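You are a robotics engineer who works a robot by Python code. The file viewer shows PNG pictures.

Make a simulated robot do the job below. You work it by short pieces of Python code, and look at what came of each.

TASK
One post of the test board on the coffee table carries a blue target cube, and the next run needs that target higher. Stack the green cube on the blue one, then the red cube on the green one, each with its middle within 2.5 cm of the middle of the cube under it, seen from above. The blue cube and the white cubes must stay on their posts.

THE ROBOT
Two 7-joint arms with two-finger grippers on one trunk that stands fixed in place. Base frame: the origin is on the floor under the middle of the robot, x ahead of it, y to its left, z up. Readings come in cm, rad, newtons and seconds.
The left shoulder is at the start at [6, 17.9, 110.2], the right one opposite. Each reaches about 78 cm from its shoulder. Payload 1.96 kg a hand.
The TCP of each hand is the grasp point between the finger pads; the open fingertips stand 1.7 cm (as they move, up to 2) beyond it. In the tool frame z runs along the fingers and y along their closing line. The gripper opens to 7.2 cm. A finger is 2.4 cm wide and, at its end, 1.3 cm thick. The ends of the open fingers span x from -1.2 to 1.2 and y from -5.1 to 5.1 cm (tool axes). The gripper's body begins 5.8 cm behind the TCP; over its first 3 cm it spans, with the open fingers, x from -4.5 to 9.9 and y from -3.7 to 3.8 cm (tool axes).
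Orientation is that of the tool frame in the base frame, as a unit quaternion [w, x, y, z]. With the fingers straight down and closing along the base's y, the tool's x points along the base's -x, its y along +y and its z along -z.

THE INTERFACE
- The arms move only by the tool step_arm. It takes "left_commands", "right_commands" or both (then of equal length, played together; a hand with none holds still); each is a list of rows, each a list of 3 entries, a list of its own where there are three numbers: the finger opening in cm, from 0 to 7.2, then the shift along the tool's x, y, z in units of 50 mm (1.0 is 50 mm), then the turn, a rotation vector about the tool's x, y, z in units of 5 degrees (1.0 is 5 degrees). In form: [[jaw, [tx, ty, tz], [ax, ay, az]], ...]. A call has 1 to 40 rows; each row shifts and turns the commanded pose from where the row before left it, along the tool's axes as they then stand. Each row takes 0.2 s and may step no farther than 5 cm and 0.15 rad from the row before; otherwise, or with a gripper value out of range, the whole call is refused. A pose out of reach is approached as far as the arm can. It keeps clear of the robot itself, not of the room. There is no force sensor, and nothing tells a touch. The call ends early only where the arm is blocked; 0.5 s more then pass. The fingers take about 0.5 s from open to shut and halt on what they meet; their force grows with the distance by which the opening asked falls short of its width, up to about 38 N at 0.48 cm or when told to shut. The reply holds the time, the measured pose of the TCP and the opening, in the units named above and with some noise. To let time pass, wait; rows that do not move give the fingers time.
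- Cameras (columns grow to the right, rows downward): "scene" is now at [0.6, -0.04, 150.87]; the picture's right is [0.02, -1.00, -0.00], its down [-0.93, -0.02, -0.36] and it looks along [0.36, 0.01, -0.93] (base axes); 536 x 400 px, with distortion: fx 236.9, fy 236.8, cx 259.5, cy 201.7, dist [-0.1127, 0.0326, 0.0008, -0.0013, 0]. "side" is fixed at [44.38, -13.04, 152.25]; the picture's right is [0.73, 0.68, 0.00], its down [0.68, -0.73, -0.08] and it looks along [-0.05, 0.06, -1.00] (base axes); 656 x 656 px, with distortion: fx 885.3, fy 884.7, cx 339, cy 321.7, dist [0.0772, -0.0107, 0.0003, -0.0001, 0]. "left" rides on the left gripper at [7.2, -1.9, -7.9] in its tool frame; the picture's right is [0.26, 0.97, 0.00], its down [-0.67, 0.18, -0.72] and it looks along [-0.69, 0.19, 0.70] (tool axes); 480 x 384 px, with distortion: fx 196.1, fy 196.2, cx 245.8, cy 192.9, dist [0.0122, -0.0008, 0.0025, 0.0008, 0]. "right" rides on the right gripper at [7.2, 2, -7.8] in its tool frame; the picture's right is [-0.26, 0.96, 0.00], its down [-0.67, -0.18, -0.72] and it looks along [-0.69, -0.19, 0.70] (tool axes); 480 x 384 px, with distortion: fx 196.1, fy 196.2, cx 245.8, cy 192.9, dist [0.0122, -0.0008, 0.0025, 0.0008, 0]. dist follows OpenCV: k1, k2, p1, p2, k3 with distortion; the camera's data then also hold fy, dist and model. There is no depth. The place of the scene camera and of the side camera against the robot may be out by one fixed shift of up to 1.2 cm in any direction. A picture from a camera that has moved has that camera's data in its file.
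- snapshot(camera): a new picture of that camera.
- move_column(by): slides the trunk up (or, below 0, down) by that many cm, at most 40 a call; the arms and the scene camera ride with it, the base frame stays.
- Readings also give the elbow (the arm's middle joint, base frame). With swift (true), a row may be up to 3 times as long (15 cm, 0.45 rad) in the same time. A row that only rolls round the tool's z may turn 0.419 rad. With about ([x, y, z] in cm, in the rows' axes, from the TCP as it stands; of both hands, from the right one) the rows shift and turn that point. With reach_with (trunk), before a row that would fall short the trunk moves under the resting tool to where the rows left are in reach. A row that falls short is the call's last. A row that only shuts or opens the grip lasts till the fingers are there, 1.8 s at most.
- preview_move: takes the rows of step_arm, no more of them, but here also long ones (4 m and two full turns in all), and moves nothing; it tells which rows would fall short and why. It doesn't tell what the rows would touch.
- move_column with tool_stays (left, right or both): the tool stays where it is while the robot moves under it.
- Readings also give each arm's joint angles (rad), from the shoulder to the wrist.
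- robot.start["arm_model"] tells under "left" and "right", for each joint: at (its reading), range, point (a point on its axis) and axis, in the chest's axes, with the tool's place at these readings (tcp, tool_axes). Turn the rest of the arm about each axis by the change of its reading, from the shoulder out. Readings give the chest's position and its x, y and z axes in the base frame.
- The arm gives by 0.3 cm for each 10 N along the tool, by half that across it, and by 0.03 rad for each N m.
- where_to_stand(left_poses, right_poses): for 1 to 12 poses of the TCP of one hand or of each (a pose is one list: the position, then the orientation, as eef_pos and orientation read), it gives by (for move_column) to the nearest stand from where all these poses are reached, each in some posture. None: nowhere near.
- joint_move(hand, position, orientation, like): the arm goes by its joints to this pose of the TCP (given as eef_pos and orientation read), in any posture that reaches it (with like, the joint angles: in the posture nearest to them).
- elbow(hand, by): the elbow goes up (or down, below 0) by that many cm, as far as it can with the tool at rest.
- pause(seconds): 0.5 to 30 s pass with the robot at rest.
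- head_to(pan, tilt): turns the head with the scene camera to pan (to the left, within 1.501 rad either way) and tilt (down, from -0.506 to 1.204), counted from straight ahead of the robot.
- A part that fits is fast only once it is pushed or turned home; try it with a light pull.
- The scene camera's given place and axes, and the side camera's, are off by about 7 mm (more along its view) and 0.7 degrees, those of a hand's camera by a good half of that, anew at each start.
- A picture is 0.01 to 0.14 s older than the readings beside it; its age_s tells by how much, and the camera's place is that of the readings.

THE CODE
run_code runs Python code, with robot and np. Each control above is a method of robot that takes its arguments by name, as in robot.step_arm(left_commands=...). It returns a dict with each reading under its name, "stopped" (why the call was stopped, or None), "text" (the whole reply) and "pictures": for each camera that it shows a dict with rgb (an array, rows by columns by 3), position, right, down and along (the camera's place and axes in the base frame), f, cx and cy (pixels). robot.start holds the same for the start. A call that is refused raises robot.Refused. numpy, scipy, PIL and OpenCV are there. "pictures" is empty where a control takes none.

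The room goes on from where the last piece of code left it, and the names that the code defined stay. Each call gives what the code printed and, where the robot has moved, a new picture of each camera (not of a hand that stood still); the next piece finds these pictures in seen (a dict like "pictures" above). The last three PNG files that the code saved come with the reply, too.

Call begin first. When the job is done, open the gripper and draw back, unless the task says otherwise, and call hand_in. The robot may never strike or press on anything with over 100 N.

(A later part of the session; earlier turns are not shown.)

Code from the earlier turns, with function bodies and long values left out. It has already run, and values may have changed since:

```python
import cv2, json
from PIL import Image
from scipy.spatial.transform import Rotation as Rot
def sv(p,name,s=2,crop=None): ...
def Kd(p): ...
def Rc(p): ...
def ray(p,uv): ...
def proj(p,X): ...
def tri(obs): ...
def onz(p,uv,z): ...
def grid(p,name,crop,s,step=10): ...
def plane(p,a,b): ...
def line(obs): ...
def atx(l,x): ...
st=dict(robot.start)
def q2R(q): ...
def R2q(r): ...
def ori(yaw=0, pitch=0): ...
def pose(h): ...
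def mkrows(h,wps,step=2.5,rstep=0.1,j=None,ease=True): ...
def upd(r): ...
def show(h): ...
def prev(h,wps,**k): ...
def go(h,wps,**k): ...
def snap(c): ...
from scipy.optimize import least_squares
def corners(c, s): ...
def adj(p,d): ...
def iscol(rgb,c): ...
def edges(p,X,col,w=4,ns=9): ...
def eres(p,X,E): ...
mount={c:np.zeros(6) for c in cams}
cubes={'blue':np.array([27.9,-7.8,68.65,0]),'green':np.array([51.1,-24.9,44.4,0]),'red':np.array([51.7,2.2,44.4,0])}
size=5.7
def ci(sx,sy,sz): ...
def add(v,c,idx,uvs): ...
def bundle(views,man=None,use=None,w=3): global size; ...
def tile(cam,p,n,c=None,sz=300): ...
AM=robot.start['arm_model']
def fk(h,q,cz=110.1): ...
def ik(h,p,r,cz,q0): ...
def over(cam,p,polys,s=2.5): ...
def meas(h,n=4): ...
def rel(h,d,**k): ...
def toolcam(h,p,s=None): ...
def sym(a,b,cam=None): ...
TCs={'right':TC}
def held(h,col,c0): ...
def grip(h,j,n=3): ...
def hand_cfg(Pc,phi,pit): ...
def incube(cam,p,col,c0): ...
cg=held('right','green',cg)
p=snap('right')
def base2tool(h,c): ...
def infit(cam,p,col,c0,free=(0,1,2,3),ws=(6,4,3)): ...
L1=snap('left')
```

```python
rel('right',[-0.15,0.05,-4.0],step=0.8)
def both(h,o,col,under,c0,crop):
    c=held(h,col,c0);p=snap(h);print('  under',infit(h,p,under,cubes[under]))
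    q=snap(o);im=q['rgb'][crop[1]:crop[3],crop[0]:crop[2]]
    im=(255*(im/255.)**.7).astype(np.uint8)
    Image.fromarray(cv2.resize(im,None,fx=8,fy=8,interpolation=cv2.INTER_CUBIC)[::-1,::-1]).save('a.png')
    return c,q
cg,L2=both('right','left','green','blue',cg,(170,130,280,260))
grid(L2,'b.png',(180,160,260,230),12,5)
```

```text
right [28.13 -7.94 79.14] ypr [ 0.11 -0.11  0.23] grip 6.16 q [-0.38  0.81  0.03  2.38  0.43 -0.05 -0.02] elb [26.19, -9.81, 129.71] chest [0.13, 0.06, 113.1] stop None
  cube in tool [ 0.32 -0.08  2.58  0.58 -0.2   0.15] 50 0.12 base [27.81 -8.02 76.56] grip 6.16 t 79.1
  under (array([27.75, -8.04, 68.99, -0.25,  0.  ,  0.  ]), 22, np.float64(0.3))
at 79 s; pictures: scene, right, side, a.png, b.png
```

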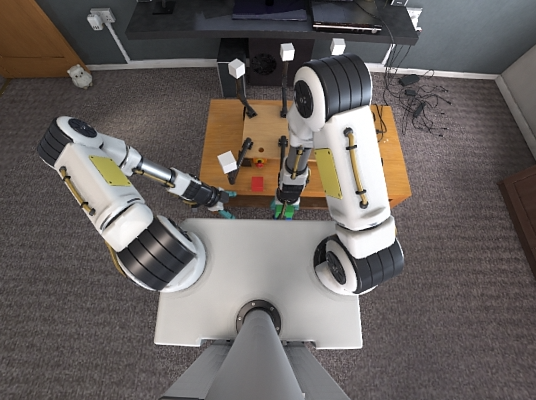

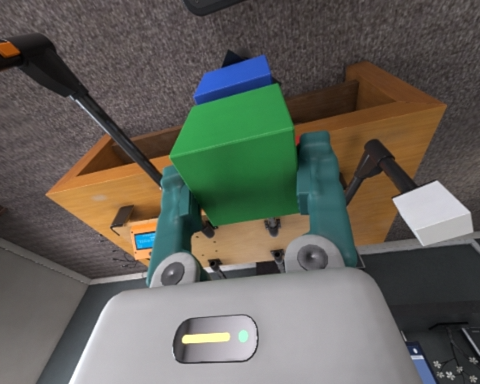

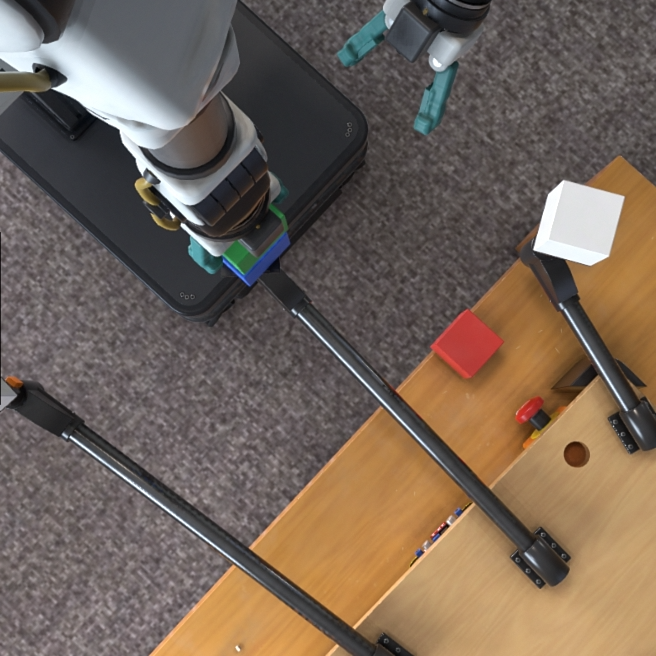

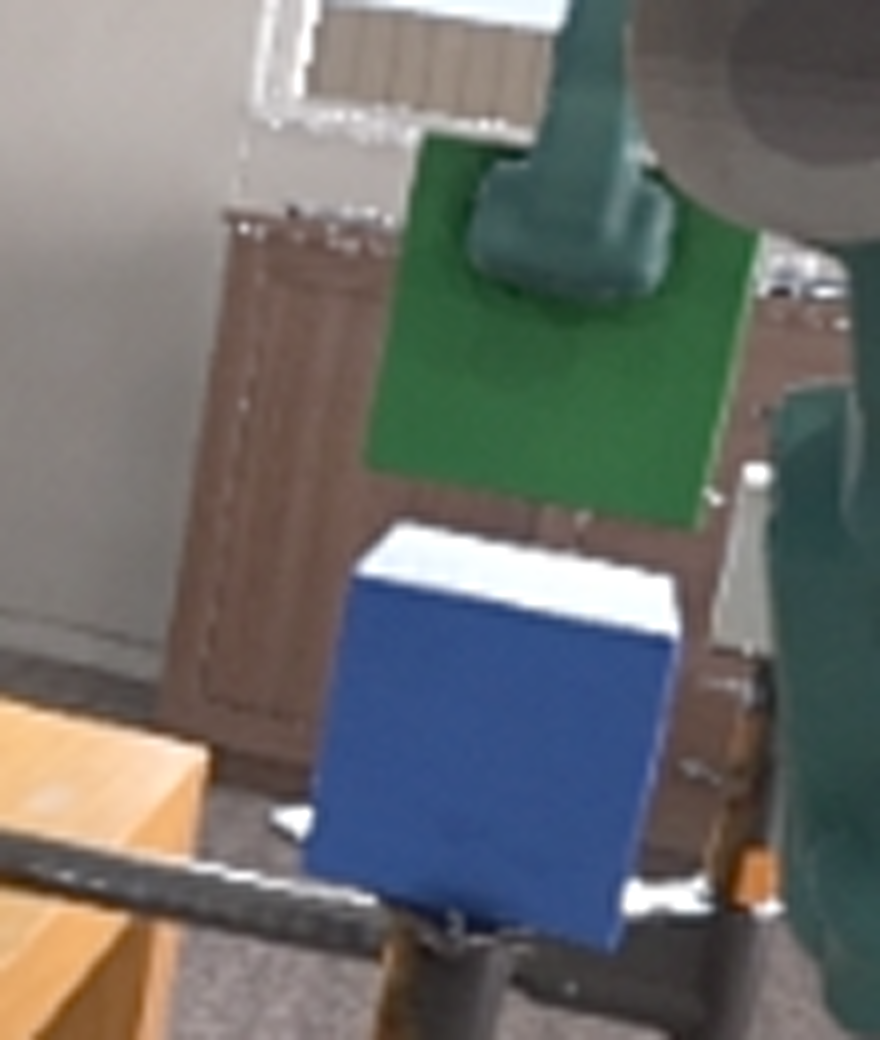

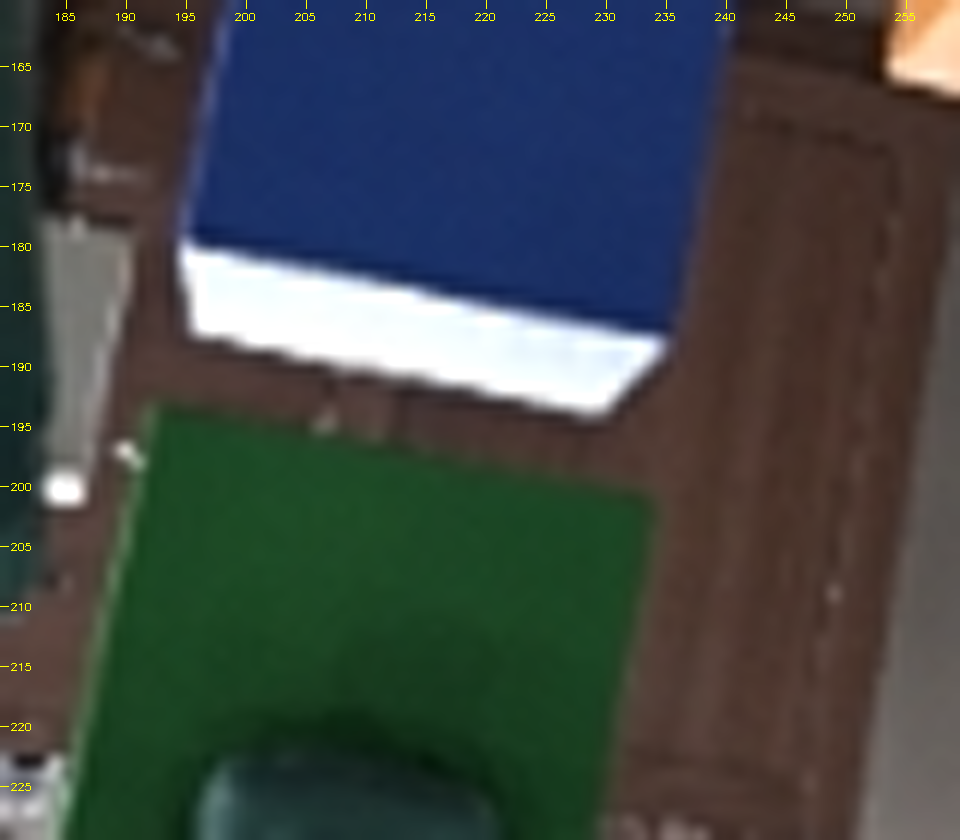

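```python
rel('right',[0,0,-1.4],step=0.35)
cg,L3=both('right','left','green','blue',cg,(170,130,280,260))
grid(L3,'b.png',(180,160,260,230),12,5)
```

```text
right [27.95 -7.94 77.77] ypr [ 0.23 -0.12  0.34] grip 6.16 q [-0.36  0.87  0.05  2.35  0.42 -0.08 -0.03] elb [27.26, -9.84, 128.18] chest [0.13, 0.06, 113.1] stop None
  cube in tool [ 0.33 -0.08  2.58  0.54 -0.2   0.03] 50 0.2 base [27.63 -8.01 75.19] grip 6.16 t 80.7
  under (array([27.83, -8.09, 69.  , -0.4 ,  0.  ,  0.  ]), 24, np.float64(0.28))
at 81 s; pictures: scene, right, side, a.png, b.png
```

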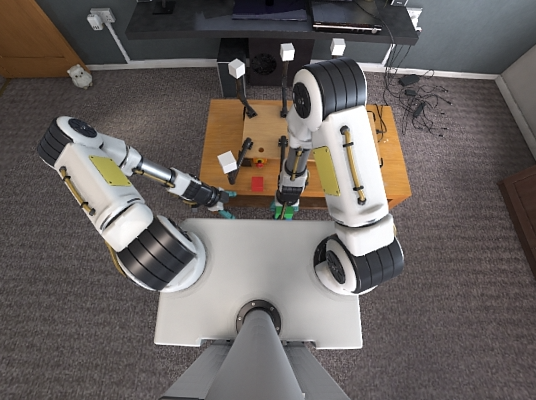

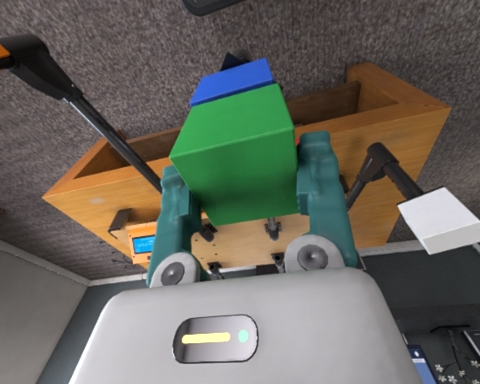

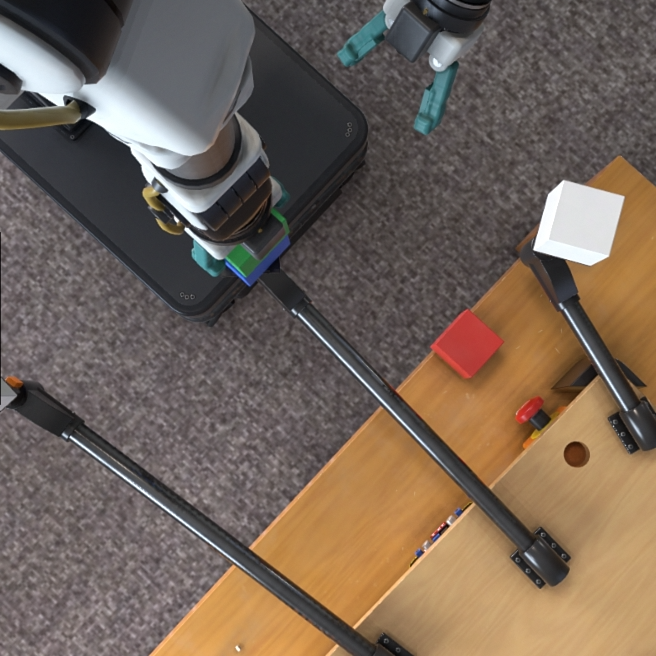

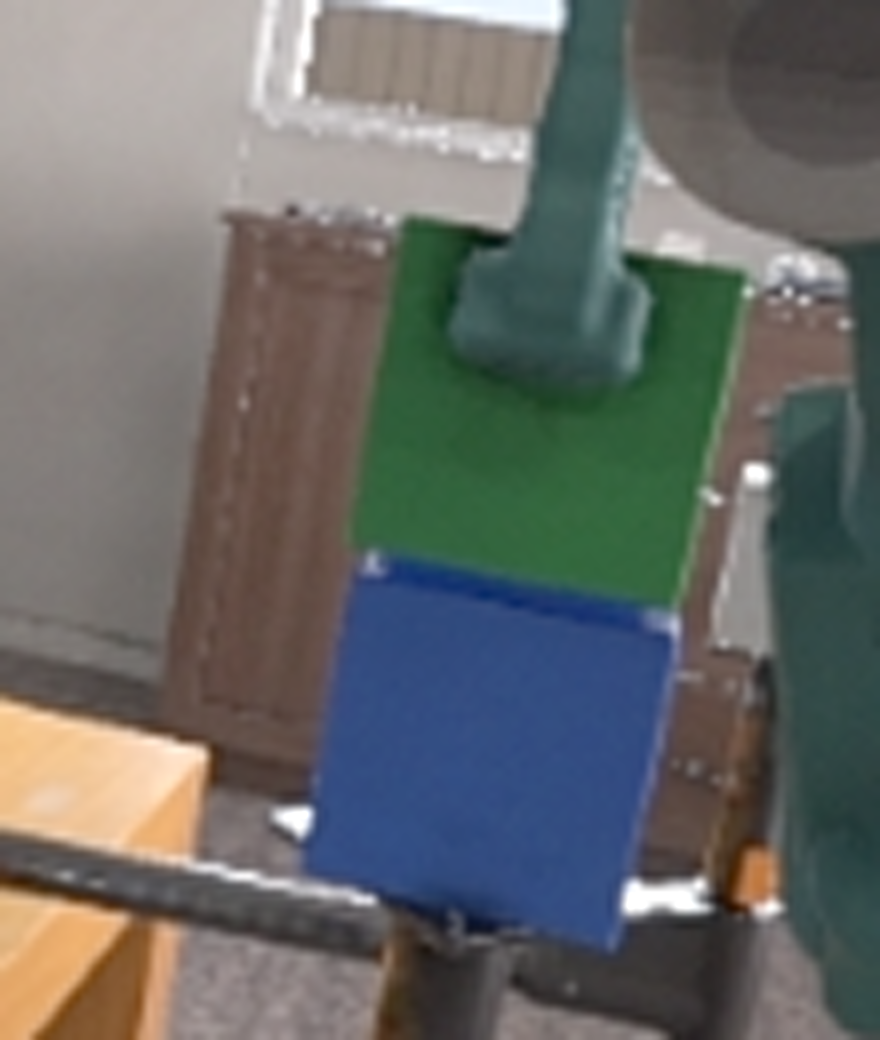

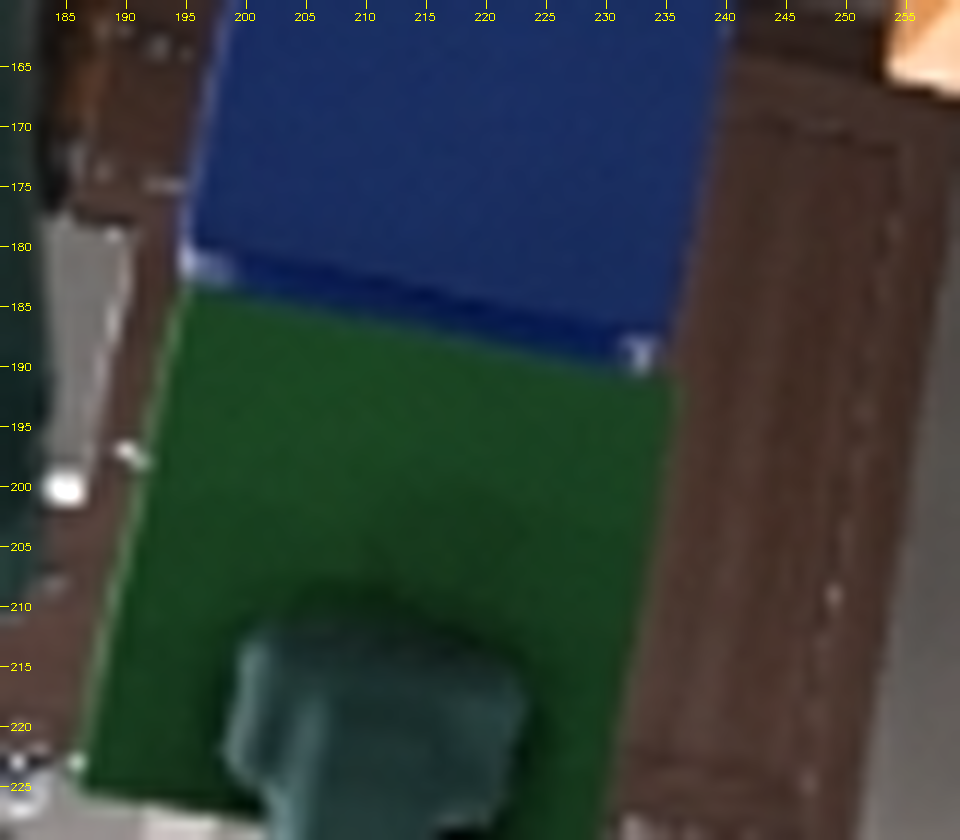

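```python
rel('right',[0,0,-0.42],step=0.14)
cg,L4=both('right','left','green','blue',cg,(170,130,280,260))
```

```text
right [27.96 -7.85 77.18] ypr [ 0.11 -0.11  0.23] grip 6.16 q [-0.36  0.88  0.05  2.34  0.42 -0.09 -0.02] elb [27.37, -9.45, 127.53] chest [0.12, 0.06, 113.1] stop None
  cube in tool [ 0.31 -0.09  2.59  0.79 -0.54  0.31] 50 0.15 base [27.65 -7.93 74.59] grip 6.16 t 82.0
  under (array([27.75, -8.01, 68.99, -0.13,  0.  ,  0.  ]), 24, np.float64(0.08))
at 82 s; pictures: scene, right, side, a.png
```

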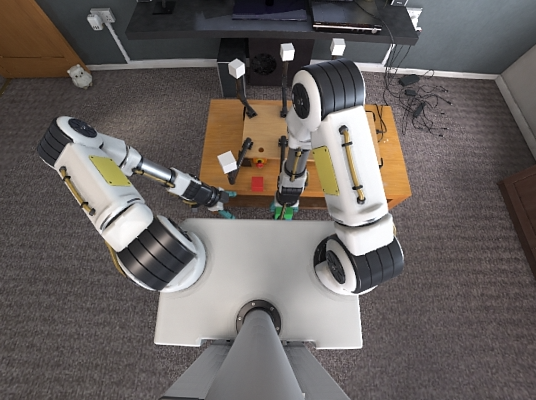

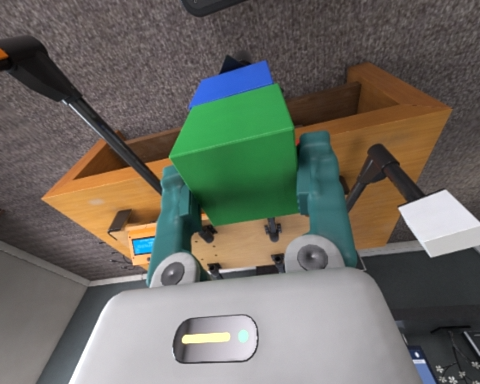

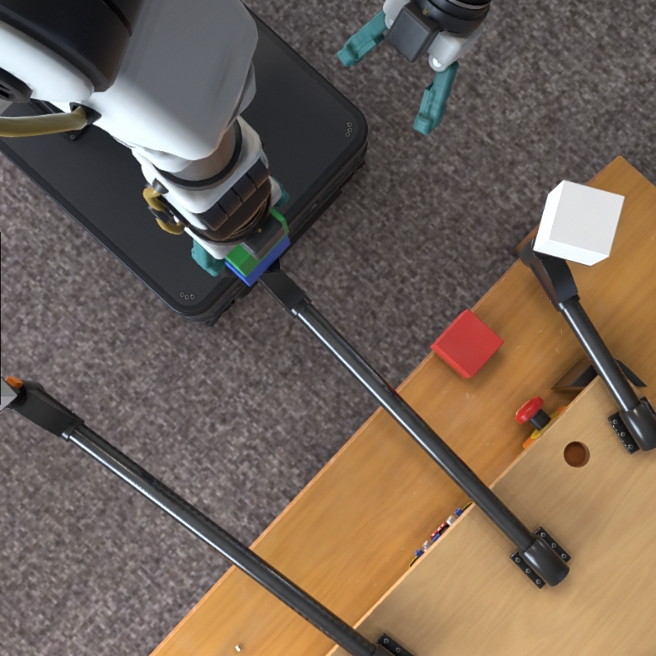

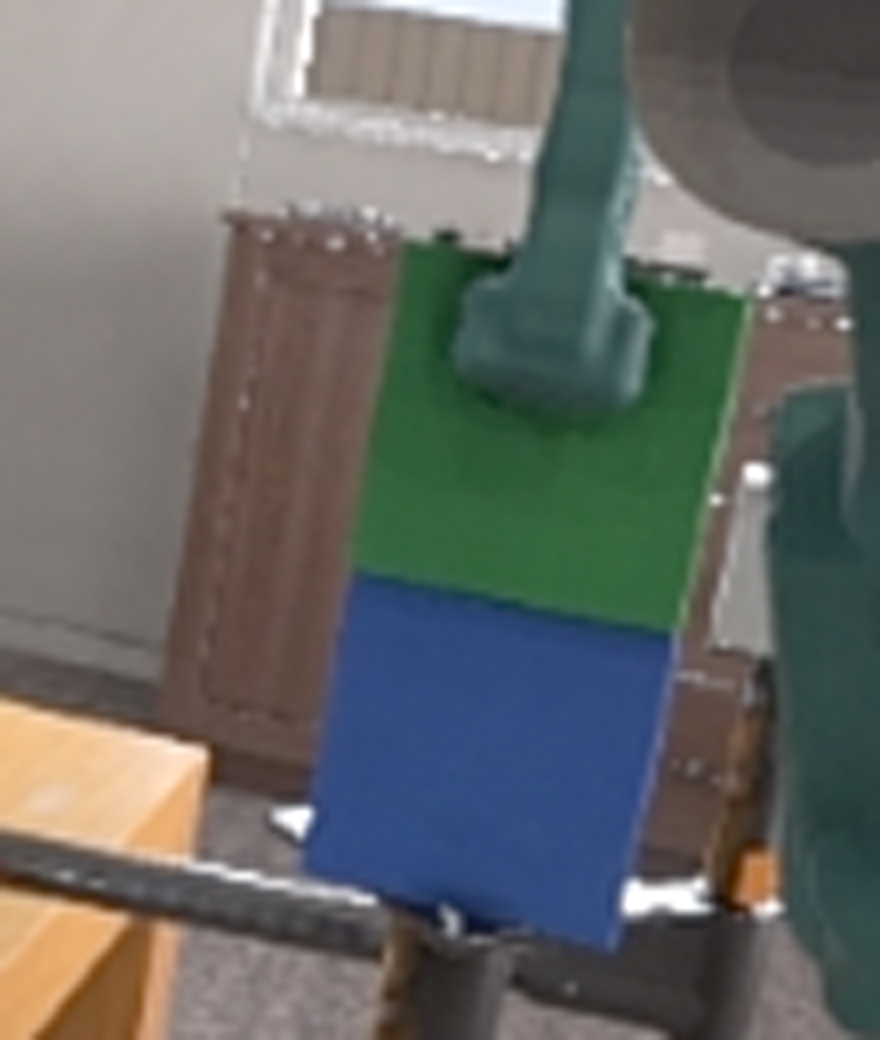

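```python
grip('right',6.5,3);grip('right',7.2,4);cg=held('right','green',cg)
rel('right',[0,0,1],step=0.3);c1=held('right','green',cg+[0,0,1,0,0,0])
assert c1[2]>3.3
rel('right',[0,0,6],step=1.0)
p=snap('right');print(infit('right',p,'green',[27.7,-7.95,74.65,0]))
q=snap('left');sv(q['rgb'][::-1,::-1],'a.png',2)
```

```text
right [27.95 -7.88 77.22] ypr [ 0.11 -0.    0.23] grip 6.5 q [-0.36  0.88  0.05  2.34  0.42 -0.09 -0.02] elb [27.37, -9.45, 127.53] chest [0.12, 0.06, 113.1] stop None
right [28.06 -7.75 77.36] ypr [ 0.11 -0.    0.23] grip 7.15 q [-0.36  0.88  0.05  2.34  0.42 -0.09 -0.02] elb [27.52, -9.71, 127.8] chest [0.12, 0.06, 113.1] stop None
  cube in tool [ 0.36 -0.12  2.63  0.51 -0.62  0.44] 64 0.18 base [27.7  -7.86 74.73] grip 7.15 t 84.6
right [28.02 -7.78 78.39] ypr [ 0.11 -0.    0.23] grip 7.15 q [-0.38  0.84  0.04  2.36  0.42 -0.07 -0.02] elb [27.07, -9.23, 128.27] chest [0.12, 0.06, 113.1] stop None
  cube in tool [ 0.33 -0.19  3.59  0.66 -0.51  0.61] 69 0.15 base [27.69 -7.95 74.8 ] grip 7.15 t 86.1
right [28.1  -8.   84.17] ypr [ 0.11 -0.    0.23] grip 7.15 q [-0.5   0.57 -0.07  2.47  0.43  0.1   0.01] elb [21.32, -9.7, 133.81] chest [0.11, 0.06, 113.1] stop None
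(array([27.87, -7.83, 74.79, -0.38,  0.  ,  0.  ]), 59, np.float64(0.3))
at 88 s; pictures: scene, right, side, a.png
```

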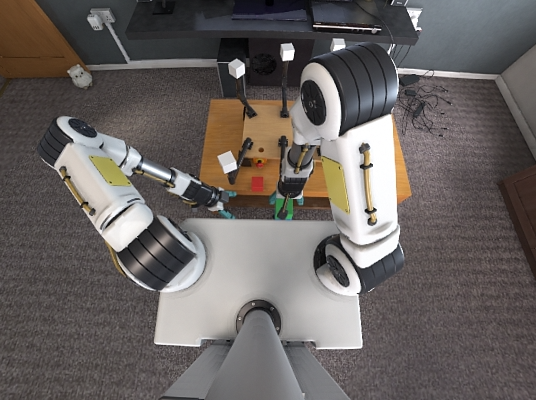

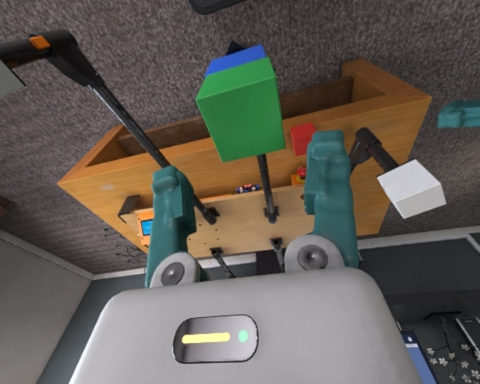

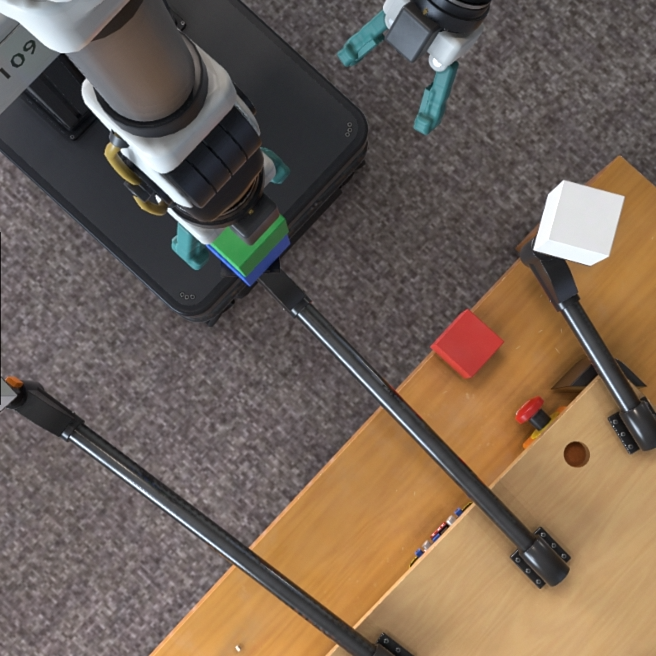

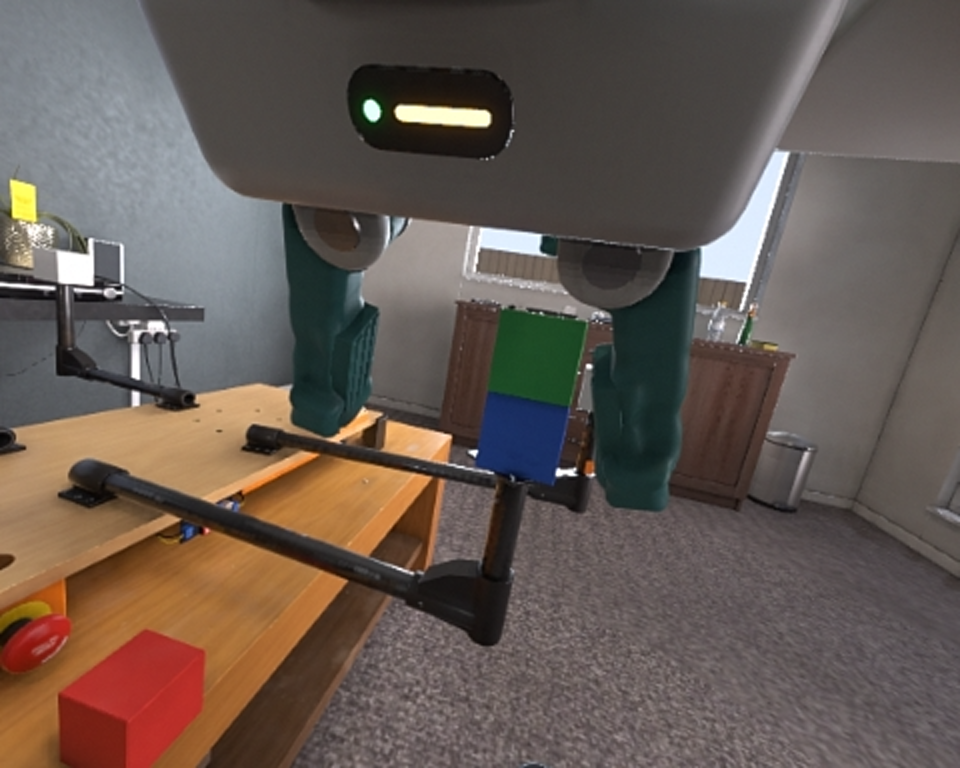

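```python
cubes['green']=np.array([27.8,-7.92,74.7,0]);cubes['red'][2]=44.7
def boxd(P,c,yaw,hs):
    d=np.abs(Rot.from_euler('z',-yaw,degrees=True).apply(P-np.array(c)))-hs
    return np.linalg.norm(np.maximum(d,0),axis=1).min()
OB={'stack':([27.8,-8,71.8],0,np.array([2.85,2.85,5.7])),'whiteL':([50.2,13.9,69],27,np.array([2.85]*3)),'whiteR':([19.4,-36.5,70],5,np.array([2.85]*3))}
def clear(h,q,cz):
    t,r,P=fk(h,q,cz);out={}
    for n,o in OB.items():
        out[n]=[round(float(boxd(np.linspace(a,b,25),*o)),1) for a,b in((P[1],P[3]),(P[3],P[5]),(P[5],t))]
    return out
for h in('right','left'):
  for cz in (92,88,84,80):
    q,e=ik(h,np.array([51.6,2.2,47.3]),ori(0),cz,[0,1.3,0,1.3,0,.5,0]);print(h,cz,q,round(e,2),fk(h,q,cz)[2][3],clear(h,q,cz))
```

```text
right 92 [-0.41  1.61 -0.    0.82  0.01  0.71  0.41] 0.0 [30.47 -7.01 87.57] {'stack': [10.1, 7.0, 22.2], 'whiteL': [29.7, 8.3, 8.3], 'whiteR': [26.4, 31.4, 46.3]}
right 88 [-0.41  1.45 -0.    1.    0.01  0.69  0.41] 0.0 [30.81 -6.84 87.96] {'stack': [10.5, 7.3, 22.2], 'whiteL': [29.6, 8.3, 8.3], 'whiteR': [24.3, 31.8, 46.3]}
right 84 [-0.41  1.31 -0.    1.13  0.01  0.7   0.41] 0.0 [30.59 -6.94 87.71] {'stack': [9.3, 7.1, 22.2], 'whiteL': [29.6, 8.3, 8.3], 'whiteR': [22.2, 31.6, 46.3]}
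right 80 [-0.41  1.19 -0.    1.22  0.    0.74  0.41] 0.0 [29.99 -7.21 86.99] {'stack': [7.7, 6.4, 22.2], 'whiteL': [29.8, 8.3, 8.3], 'whiteR': [20.5, 30.8, 46.3]}
left 92 [-0.33  1.54 -0.    0.97  0.    0.63  0.33] 0.0 [31.5   9.08 89.35] {'stack': [18.5, 14.7, 22.2], 'whiteL': [23.8, 6.6, 8.3], 'whiteR': [46.6, 43.9, 46.3]}
left 88 [-0.33  1.39 -0.    1.12  0.    0.63  0.33] 0.0 [31.59  9.04 89.44] {'stack': [18.6, 14.7, 22.2], 'whiteL': [23.8, 6.6, 8.3], 'whiteR': [46.6, 44.0, 46.3]}
left 84 [-0.33  1.26 -0.    1.24  0.    0.64  0.33] 0.0 [31.18  9.18 89.04] {'stack': [18.4, 14.6, 22.2], 'whiteL': [23.7, 6.6, 8.3], 'whiteR': [46.5, 43.9, 46.3]}
left 80 [-0.33  1.14 -0.    1.32  0.    0.68  0.33] 0.0 [30.42  9.46 88.25] {'stack': [18.1, 14.4, 22.2], 'whiteL': [23.6, 6.6, 8.3], 'whiteR': [46.3, 43.8, 46.3]}
at 88 s; pictures: none, as the robot has not moved
```

```python
go('right',[([31,-10,89],ori(0)),([42,-33,100],ori(0))],step=2.5)
go('left',[([30,20,88],ori(-90,10)),([36,18,93],ori(-45,0))],step=2.5)
go('left',[([45,1,91],ori(0))],step=2.5)
def ik3(h,p,r,cz,q3,q0):
    rg=np.array(AM[h]['range']);q0=np.array(q0)
    def f(q):
        a,b,_=fk(h,q,cz);return np.r_[a-p,30*(b*r.inv()).as_rotvec(),3*(q[2]-q3),.02*(q-q0)]
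    o=least_squares(f,np.clip(q0,rg[:,0]+.01,rg[:,1]-.01),bounds=(rg[:,0],rg[:,1]));return o.x,np.linalg.norm(o.fun[:6])
for q3 in (0.15,0,-.15,-.3,-.45):
    q,e=ik3('left',np.array([51.6,2.2,47.3]),ori(0),90,q3,[0,1.3,0,1.3,0,.5,0]);print(q,round(e,2),fk('left',q,90)[2][3],clear('left',q,90))
```

```text
right [ 41.96 -32.9  100.26] ypr [ 0.11  0.   -0.11] grip 7.15 q [-0.02  0.41 -0.48  1.92  0.24  0.87 -0.58] elb [19.26, -19.19, 136.73] chest [0.25, 0.06, 113.07] stop None
left [36.1  18.09 93.08] ypr [-45.28  -0.02   0.26] grip 7.18 q [-0.27  0.33 -0.29  2.32  0.19  0.5  -0.95] elb [17.97, 15.43, 137.47] chest [0.25, 0.01, 113.1] stop None
left [45.21  1.05 91.1 ] ypr [ 0.11  0.23 -0.11] grip 7.18 q [-0.7   0.72 -0.36  1.76  0.36  0.72  0.15] elb [22.36, 5.92, 131.16] chest [0.22, -0.14, 113.23] stop None
[-0.24  1.47  0.15  1.05 -0.25  0.63  0.46] 0.0 [32.19 10.91 89.32] {'stack': [20.0, 15.8, 22.2], 'whiteL': [22.9, 6.1, 8.3], 'whiteR': [48.4, 44.9, 46.3]}
[-0.33  1.47 -0.    1.05 -0.    0.63  0.33] 0.0 [31.63  9.07 89.47] {'stack': [18.6, 14.8, 22.2], 'whiteL': [23.8, 6.6, 8.3], 'whiteR': [46.6, 44.0, 46.3]}
[-0.42  1.47 -0.15  1.05  0.25  0.64  0.2 ] 0.0 [30.94  7.28 89.32] {'stack': [17.2, 13.5, 22.2], 'whiteL': [24.6, 7.0, 8.3], 'whiteR': [44.8, 42.9, 46.3]}
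[-0.51  1.49 -0.3   1.05  0.5   0.66  0.08] 0.0 [30.12  5.57 88.89] {'stack': [15.6, 12.3, 22.2], 'whiteL': [25.4, 7.4, 8.3], 'whiteR': [42.9, 41.7, 46.3]}
[-0.59  1.53 -0.45  1.05  0.73  0.71 -0.02] 0.0 [29.2   3.97 88.16] {'stack': [14.0, 10.9, 22.2], 'whiteL': [26.1, 7.6, 8.3], 'whiteR': [41.0, 40.3, 46.3]}
at 99 s; pictures: scene, right, left, side
```

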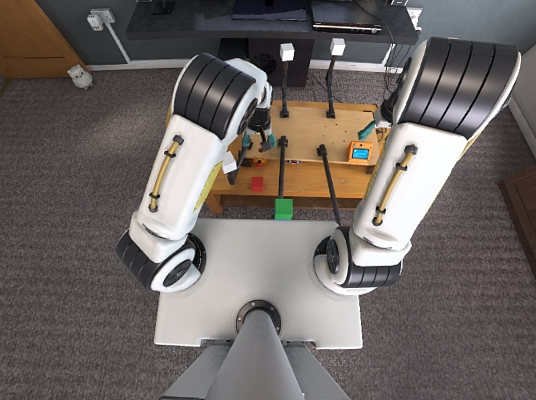

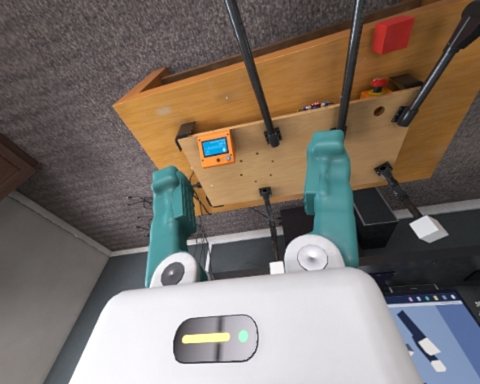

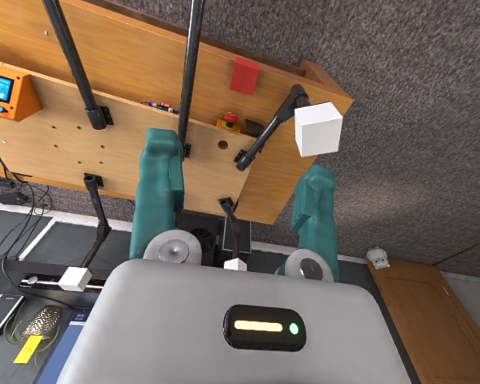

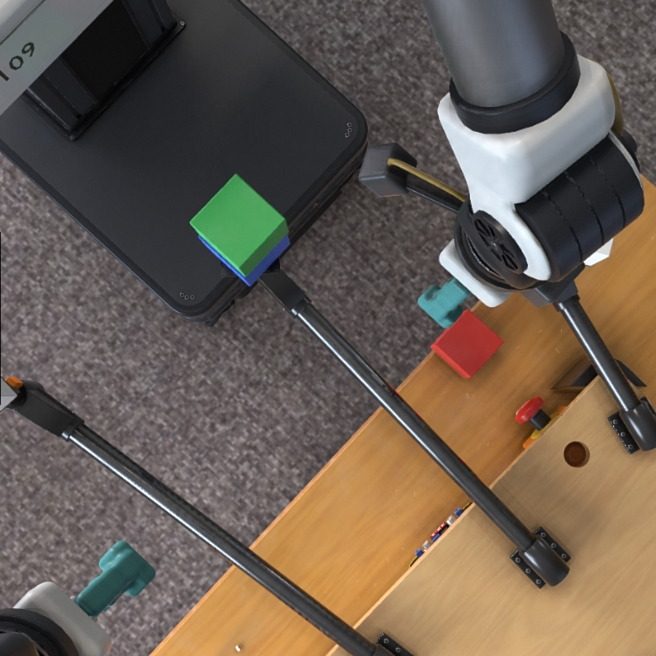

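```python
upd(robot.move_column(by=-23));show('left');show('right')
def cl(h): print('  clearance to arm axis',clear(h,st[h+'_joint angles'],st['chest position'][2]))
cl('left')
go('left',[([46,1,59],ori(0))],step=1.5);cl('left')
go('left',[([51.6,2.0,56],ori(0))],step=1.0);cl('left')
p=snap('left');print(infit('left',p,'red',cubes['red']))
Image.fromarray(over('left',p,[corners(cubes['red'],size)])).save('a.png')
```

```text
left [45.04  1.   68.07] ypr [-0.    0.23 -0.11] grip 7.18 q [-0.72  0.73 -0.38  1.76  0.39  0.73  0.12] elb [22.17, 5.47, 107.94] chest [0.14, -0.09, 90.27] stop None
right [ 41.86 -32.94  77.22] ypr [ 0.23  0.   -0.11] grip 7.15 q [-0.04  0.41 -0.51  1.93  0.26  0.87 -0.59] elb [19.64, -18.73, 113.57] chest [0.14, -0.09, 90.27] stop None
  clearance to arm axis {'stack': [29.7, 18.1, 15.5], 'whiteL': [42.6, 18.1, 9.8], 'whiteR': [52.4, 43.9, 41.4]}
left [45.98  0.89 58.87] ypr [-0.11 -0.11 -0.23] grip 7.18 q [-0.63  0.99 -0.29  1.64  0.45  0.58  0.08] elb [26.4, 4.34, 102.1] chest [0.16, -0.09, 90.27] stop None
  clearance to arm axis {'stack': [25.7, 14.1, 16.4], 'whiteL': [38.0, 11.3, 9.5], 'whiteR': [48.1, 41.6, 41.9]}
left [51.65  2.19 56.04] ypr [-0.11 -0.   -0.11] grip 7.18 q [-0.53  1.19 -0.29  1.32  0.43  0.69  0.08] elb [29.27, 5.29, 97.31] chest [0.17, -0.09, 90.27] stop None
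  clearance to arm axis {'stack': [22.4, 15.7, 22.0], 'whiteL': [32.1, 8.8, 8.2], 'whiteR': [46.4, 43.6, 46.2]}
(array([51.4 ,  1.99, 44.83, -0.14,  0.  ,  0.  ]), 57, np.float64(0.12))
at 106 s; pictures: scene, right, left, side, a.png
```

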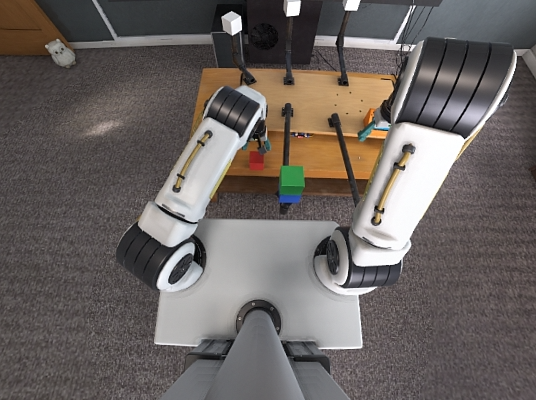

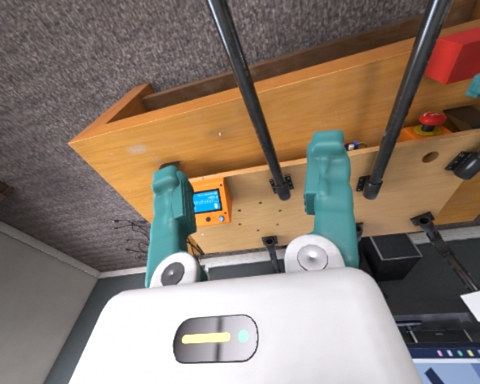

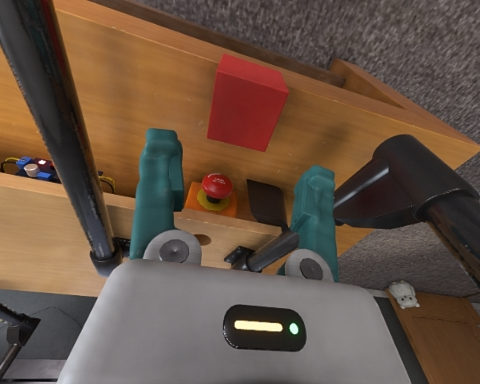

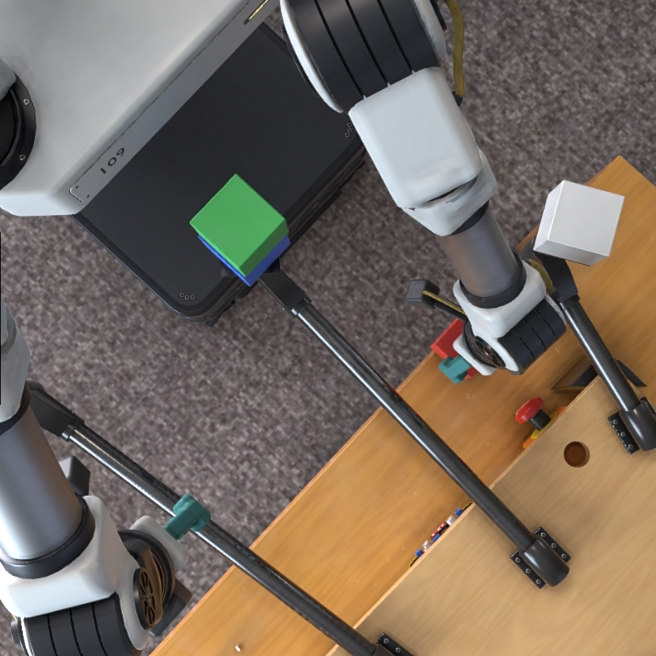

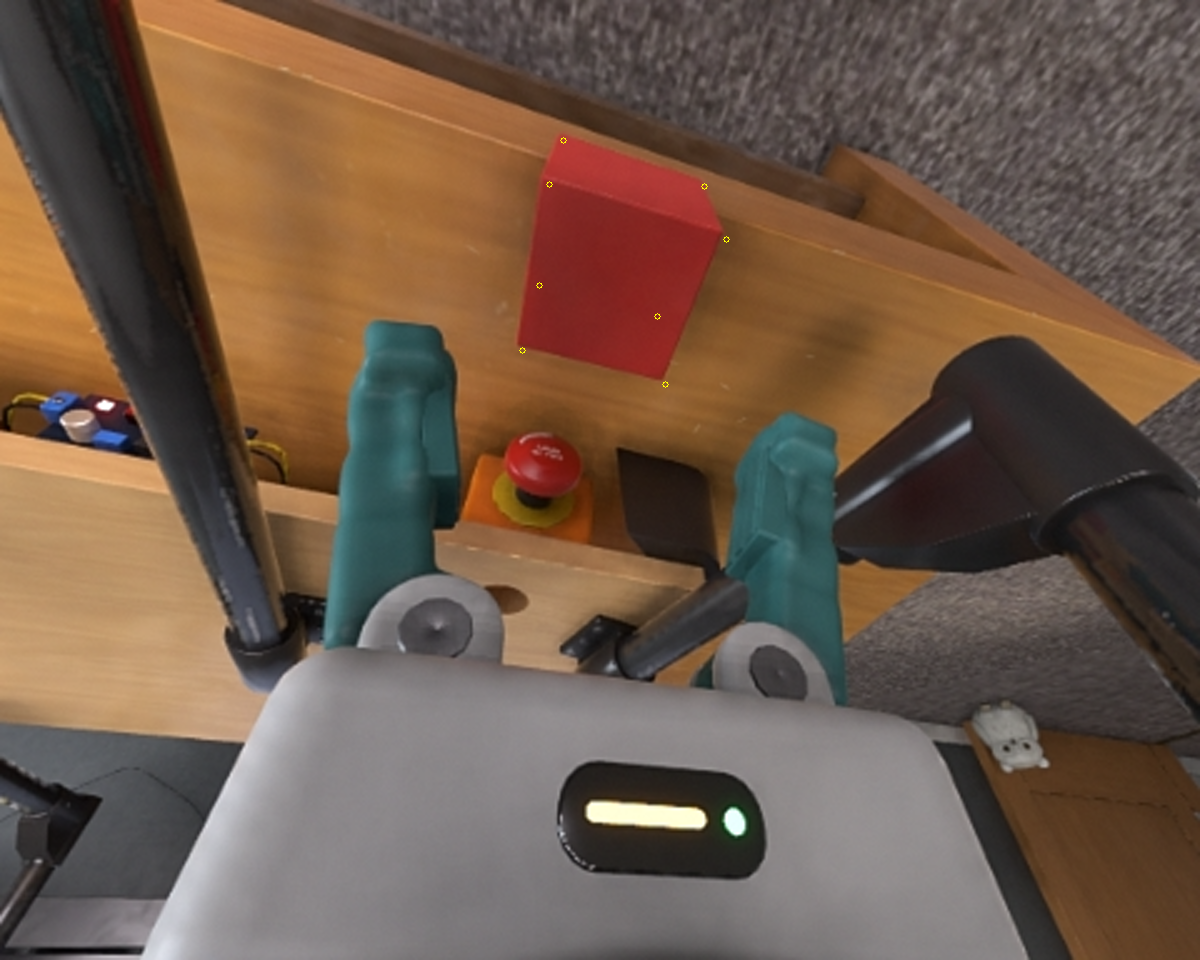

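```python
TCs['left']=toolcam('left',p);print(TCs['left']['position'])
go('left',[([51.55,2.05,50],ori(0))],step=1.0);cl('left')
cr=held('left','red',base2tool('left',[51.4,2.0,44.8]))
```

```text
[ 7.43 -2.02 -7.93]
left [51.5   2.09 50.08] ypr [0.23 0.11 0.34] grip 7.18 q [-0.51  1.38 -0.27  1.16  0.44  0.65  0.1 ] elb [30.13, 5.86, 92.0] chest [0.17, -0.09, 90.27] stop None
  clearance to arm axis {'stack': [18.1, 13.4, 21.9], 'whiteL': [27.7, 7.5, 8.3], 'whiteR': [44.2, 42.3, 46.1]}
  cube in tool [ 0.21 -0.12  5.22  0.23 -0.29 -0.01] 65 0.14 base [51.28  2.   44.85] grip 7.18 t 108.1
at 108 s; pictures: scene, left, side
```

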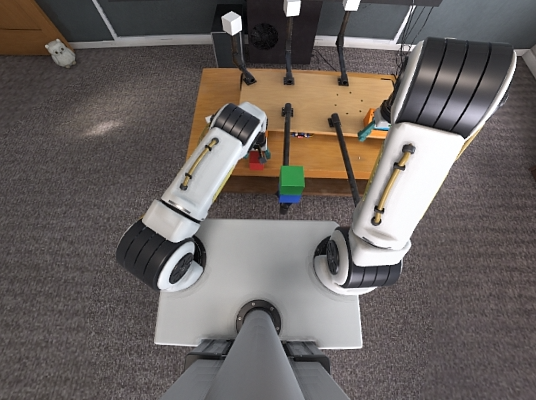

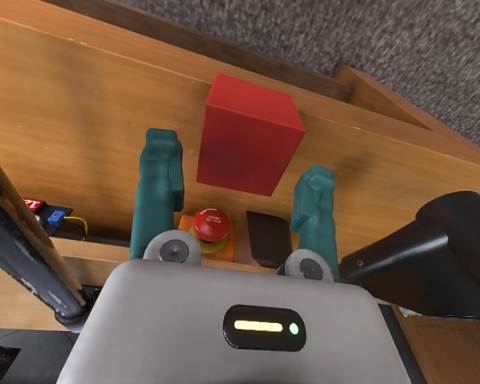

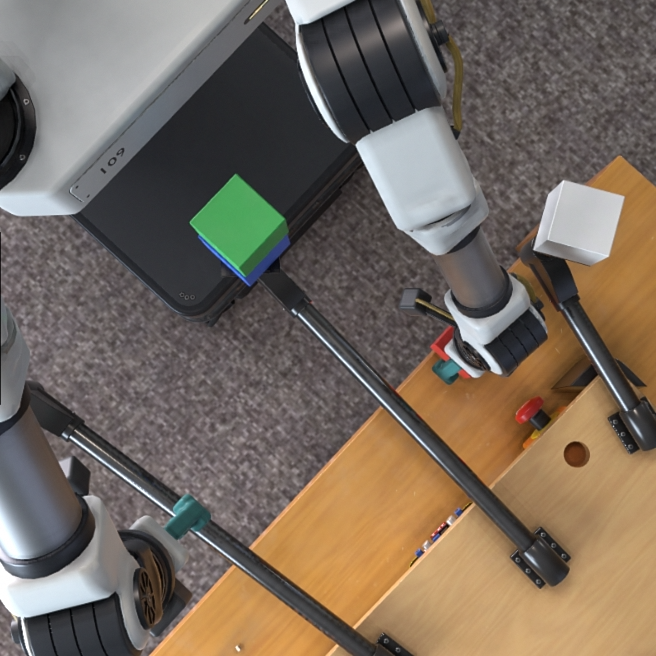

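```python
rel('left',[0,-0.05,-2.6],step=0.6);cl('left')
cr=held('left','red',cr-[0,0,2.6,0,0,0])
assert 2.2<cr[2]<3.0 and abs(cr[1])<0.35
grip('left',6.6,2);grip('left',0.0,3);cr=held('left','red',cr)
rel('left',[0,0,2],step=0.5);cr=held('left','red',cr)
```

```text
left [51.64  1.94 47.47] ypr [0.23 0.11 0.34] grip 7.18 q [-0.5   1.48 -0.26  1.07  0.44  0.65  0.12] elb [30.26, 5.65, 89.36] chest [0.17, -0.09, 90.27] stop None
  clearance to arm axis {'stack': [16.3, 12.5, 21.9], 'whiteL': [25.7, 7.5, 8.4], 'whiteR': [43.4, 41.9, 46.0]}
  cube in tool [ 0.27 -0.08  2.73  0.14 -0.36 -0.12] 66 0.15 base [51.37  1.87 44.74] grip 7.18 t 109.8
left [51.66  1.96 47.47] ypr [0.23 0.11 0.46] grip 6.61 q [-0.5   1.48 -0.27  1.06  0.44  0.65  0.12] elb [30.26, 5.65, 89.36] chest [0.17, -0.09, 90.27] stop None
left [51.68  1.93 47.51] ypr [0.23 0.11 0.46] grip 6.04 q [-0.5   1.48 -0.27  1.07  0.43  0.65  0.12] elb [30.27, 5.73, 89.54] chest [0.17, -0.09, 90.27] stop None
  cube in tool [ 0.26 -0.2   2.74 -0.04  0.   -0.23] 61 0.15 base [51.42  1.75 44.76] grip 6.04 t 112.0
left [51.71  1.97 49.53] ypr [0.23 0.11 0.57] grip 6.04 q [-0.51  1.41 -0.27  1.13  0.43  0.65  0.12] elb [30.25, 5.54, 91.56] chest [0.17, -0.09, 90.27] stop None
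  cube in tool [ 0.25 -0.2   2.74 -0.02  0.28  0.1 ] 62 0.63 base [51.46  1.8  46.79] grip 6.04 t 113.3
at 113 s; pictures: scene, left, side
```

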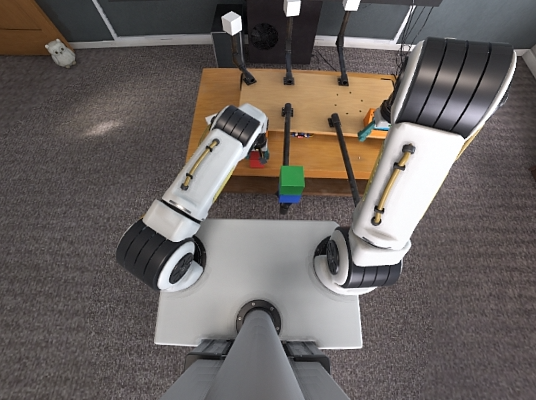

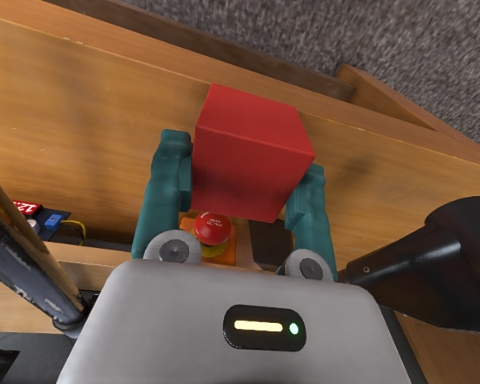

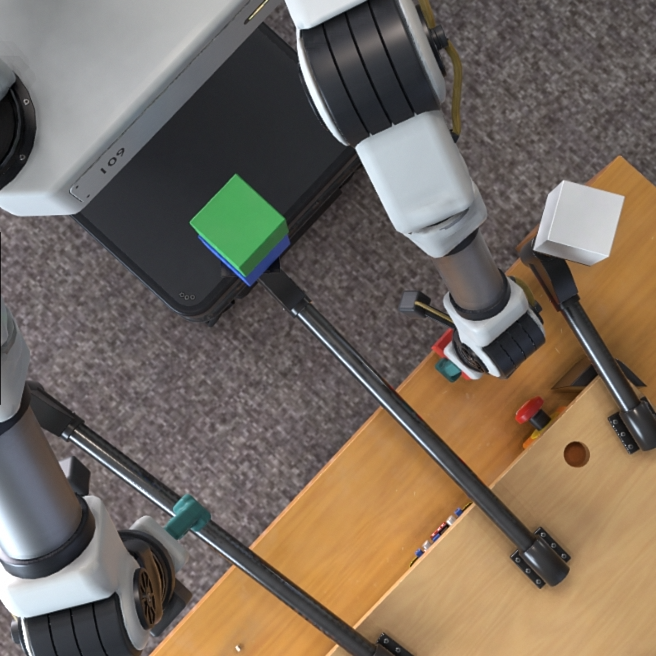

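```python
go('left',[([51,1.5,55],ori(0)),([46,1,59],ori(0)),([45,1,66],ori(0))],step=1.5);cl('left')
upd(robot.move_column(by=29));show('left');show('right')
cr=held('left','red',cr)
prev('left',[([28.1,-7.8,92],ori(0)),([28.1,-7.8,83],ori(0))])
```

```text
left [44.82  1.09 65.83] ypr [ 0.23 -0.11 -0.11] grip 6.04 q [-0.69  0.77 -0.34  1.77  0.39  0.67  0.13] elb [22.95, 5.33, 107.48] chest [0.16, -0.09, 90.02] stop None
  clearance to arm axis {'stack': [29.0, 16.5, 15.3], 'whiteL': [41.8, 16.3, 9.9], 'whiteR': [51.7, 42.9, 41.3]}
left [44.89  0.97 94.85] ypr [ 0.23 -0.11 -0.11] grip 6.04 q [-0.7   0.77 -0.36  1.77  0.41  0.67  0.12] elb [22.91, 5.19, 136.19] chest [0.37, -0.17, 118.77] stop None
right [ 41.89 -32.94 106.06] ypr [ 0.11  0.   -0.11] grip 7.15 q [-0.04  0.4  -0.51  1.93  0.25  0.87 -0.59] elb [19.52, -19.24, 142.59] chest [0.37, -0.17, 118.77] stop None
  cube in tool [ 0.24 -0.2   2.74 -0.03  0.17 -0.26] 62 0.25 base [44.65  0.76 92.11] grip 6.04 t 121.2
every row is in reach
at 121 s; pictures: scene, right, left, side
```

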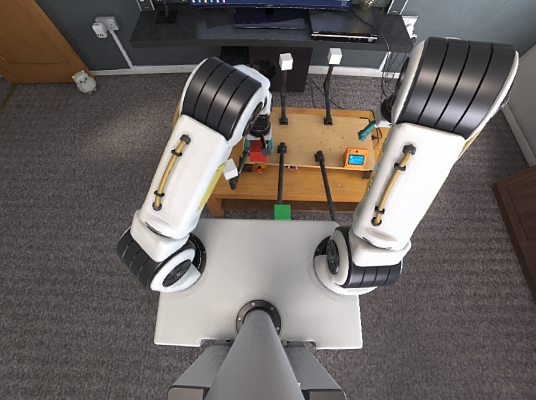

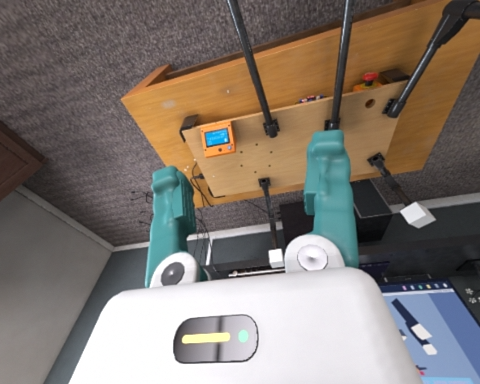

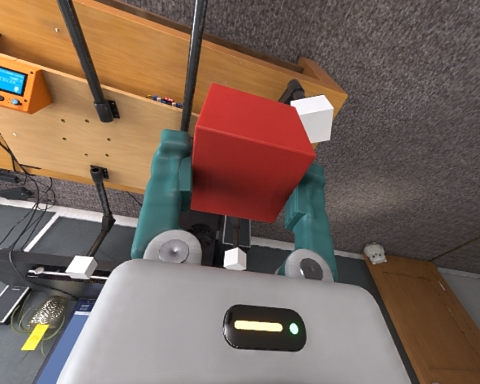

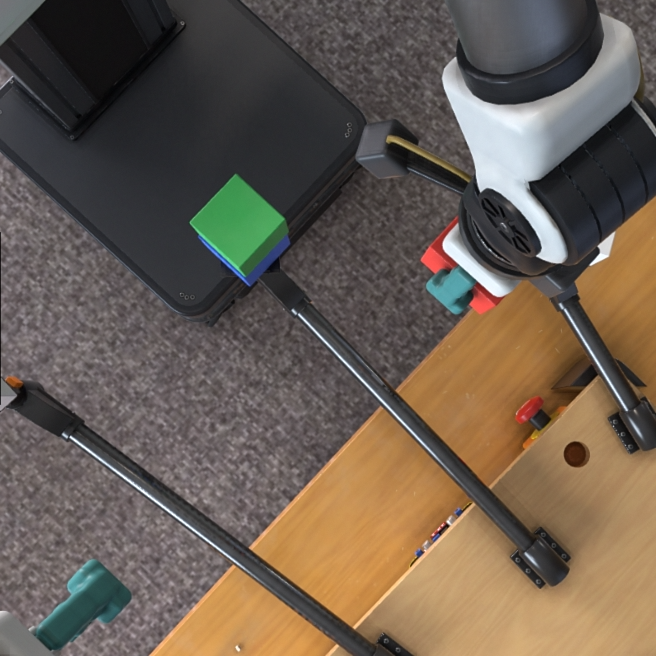

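```python
wp=[([32,-32,95],ori(90,10)),([30,-27,83],ori(90,30))]
r=prev('right',wp);assert 'every row' in r['text']
go('right',wp,step=2.5)
go('left',[([28.1,-7.8,92],ori(0)),([28.1,-7.8,88],ori(0))],step=2)
cr,Q1=both('left','right','red','green',cr,(200,150,330,280))
```

```text
every row is in reach
right [ 30.32 -26.97  83.14] ypr [ 89.79 -30.08   0.14] grip 7.15 q [ 0.95  1.04  0.27  2.07  0.34  0.44 -2.66] elb [21.7, -37.88, 129.69] chest [0.32, -0.24, 118.91] stop None
left [28.09 -7.75 87.83] ypr [-0.23  0.11 -0.23] grip 6.04 q [-1.05  0.8  -0.2   2.07  0.5   0.31  0.43] elb [17.6, -0.72, 135.45] chest [0.11, -0.24, 119.08] stop None
  cube in tool [ 0.26 -0.21  2.75  0.03  0.    0.05] 66 0.45 base [27.82 -7.97 85.08] grip 6.04 t 129.9
  under (array([27.97, -8.2 , 74.99, -0.33,  0.  ,  0.  ]), 25, np.float64(0.28))
at 130 s; pictures: scene, right, left, side, a.png
```

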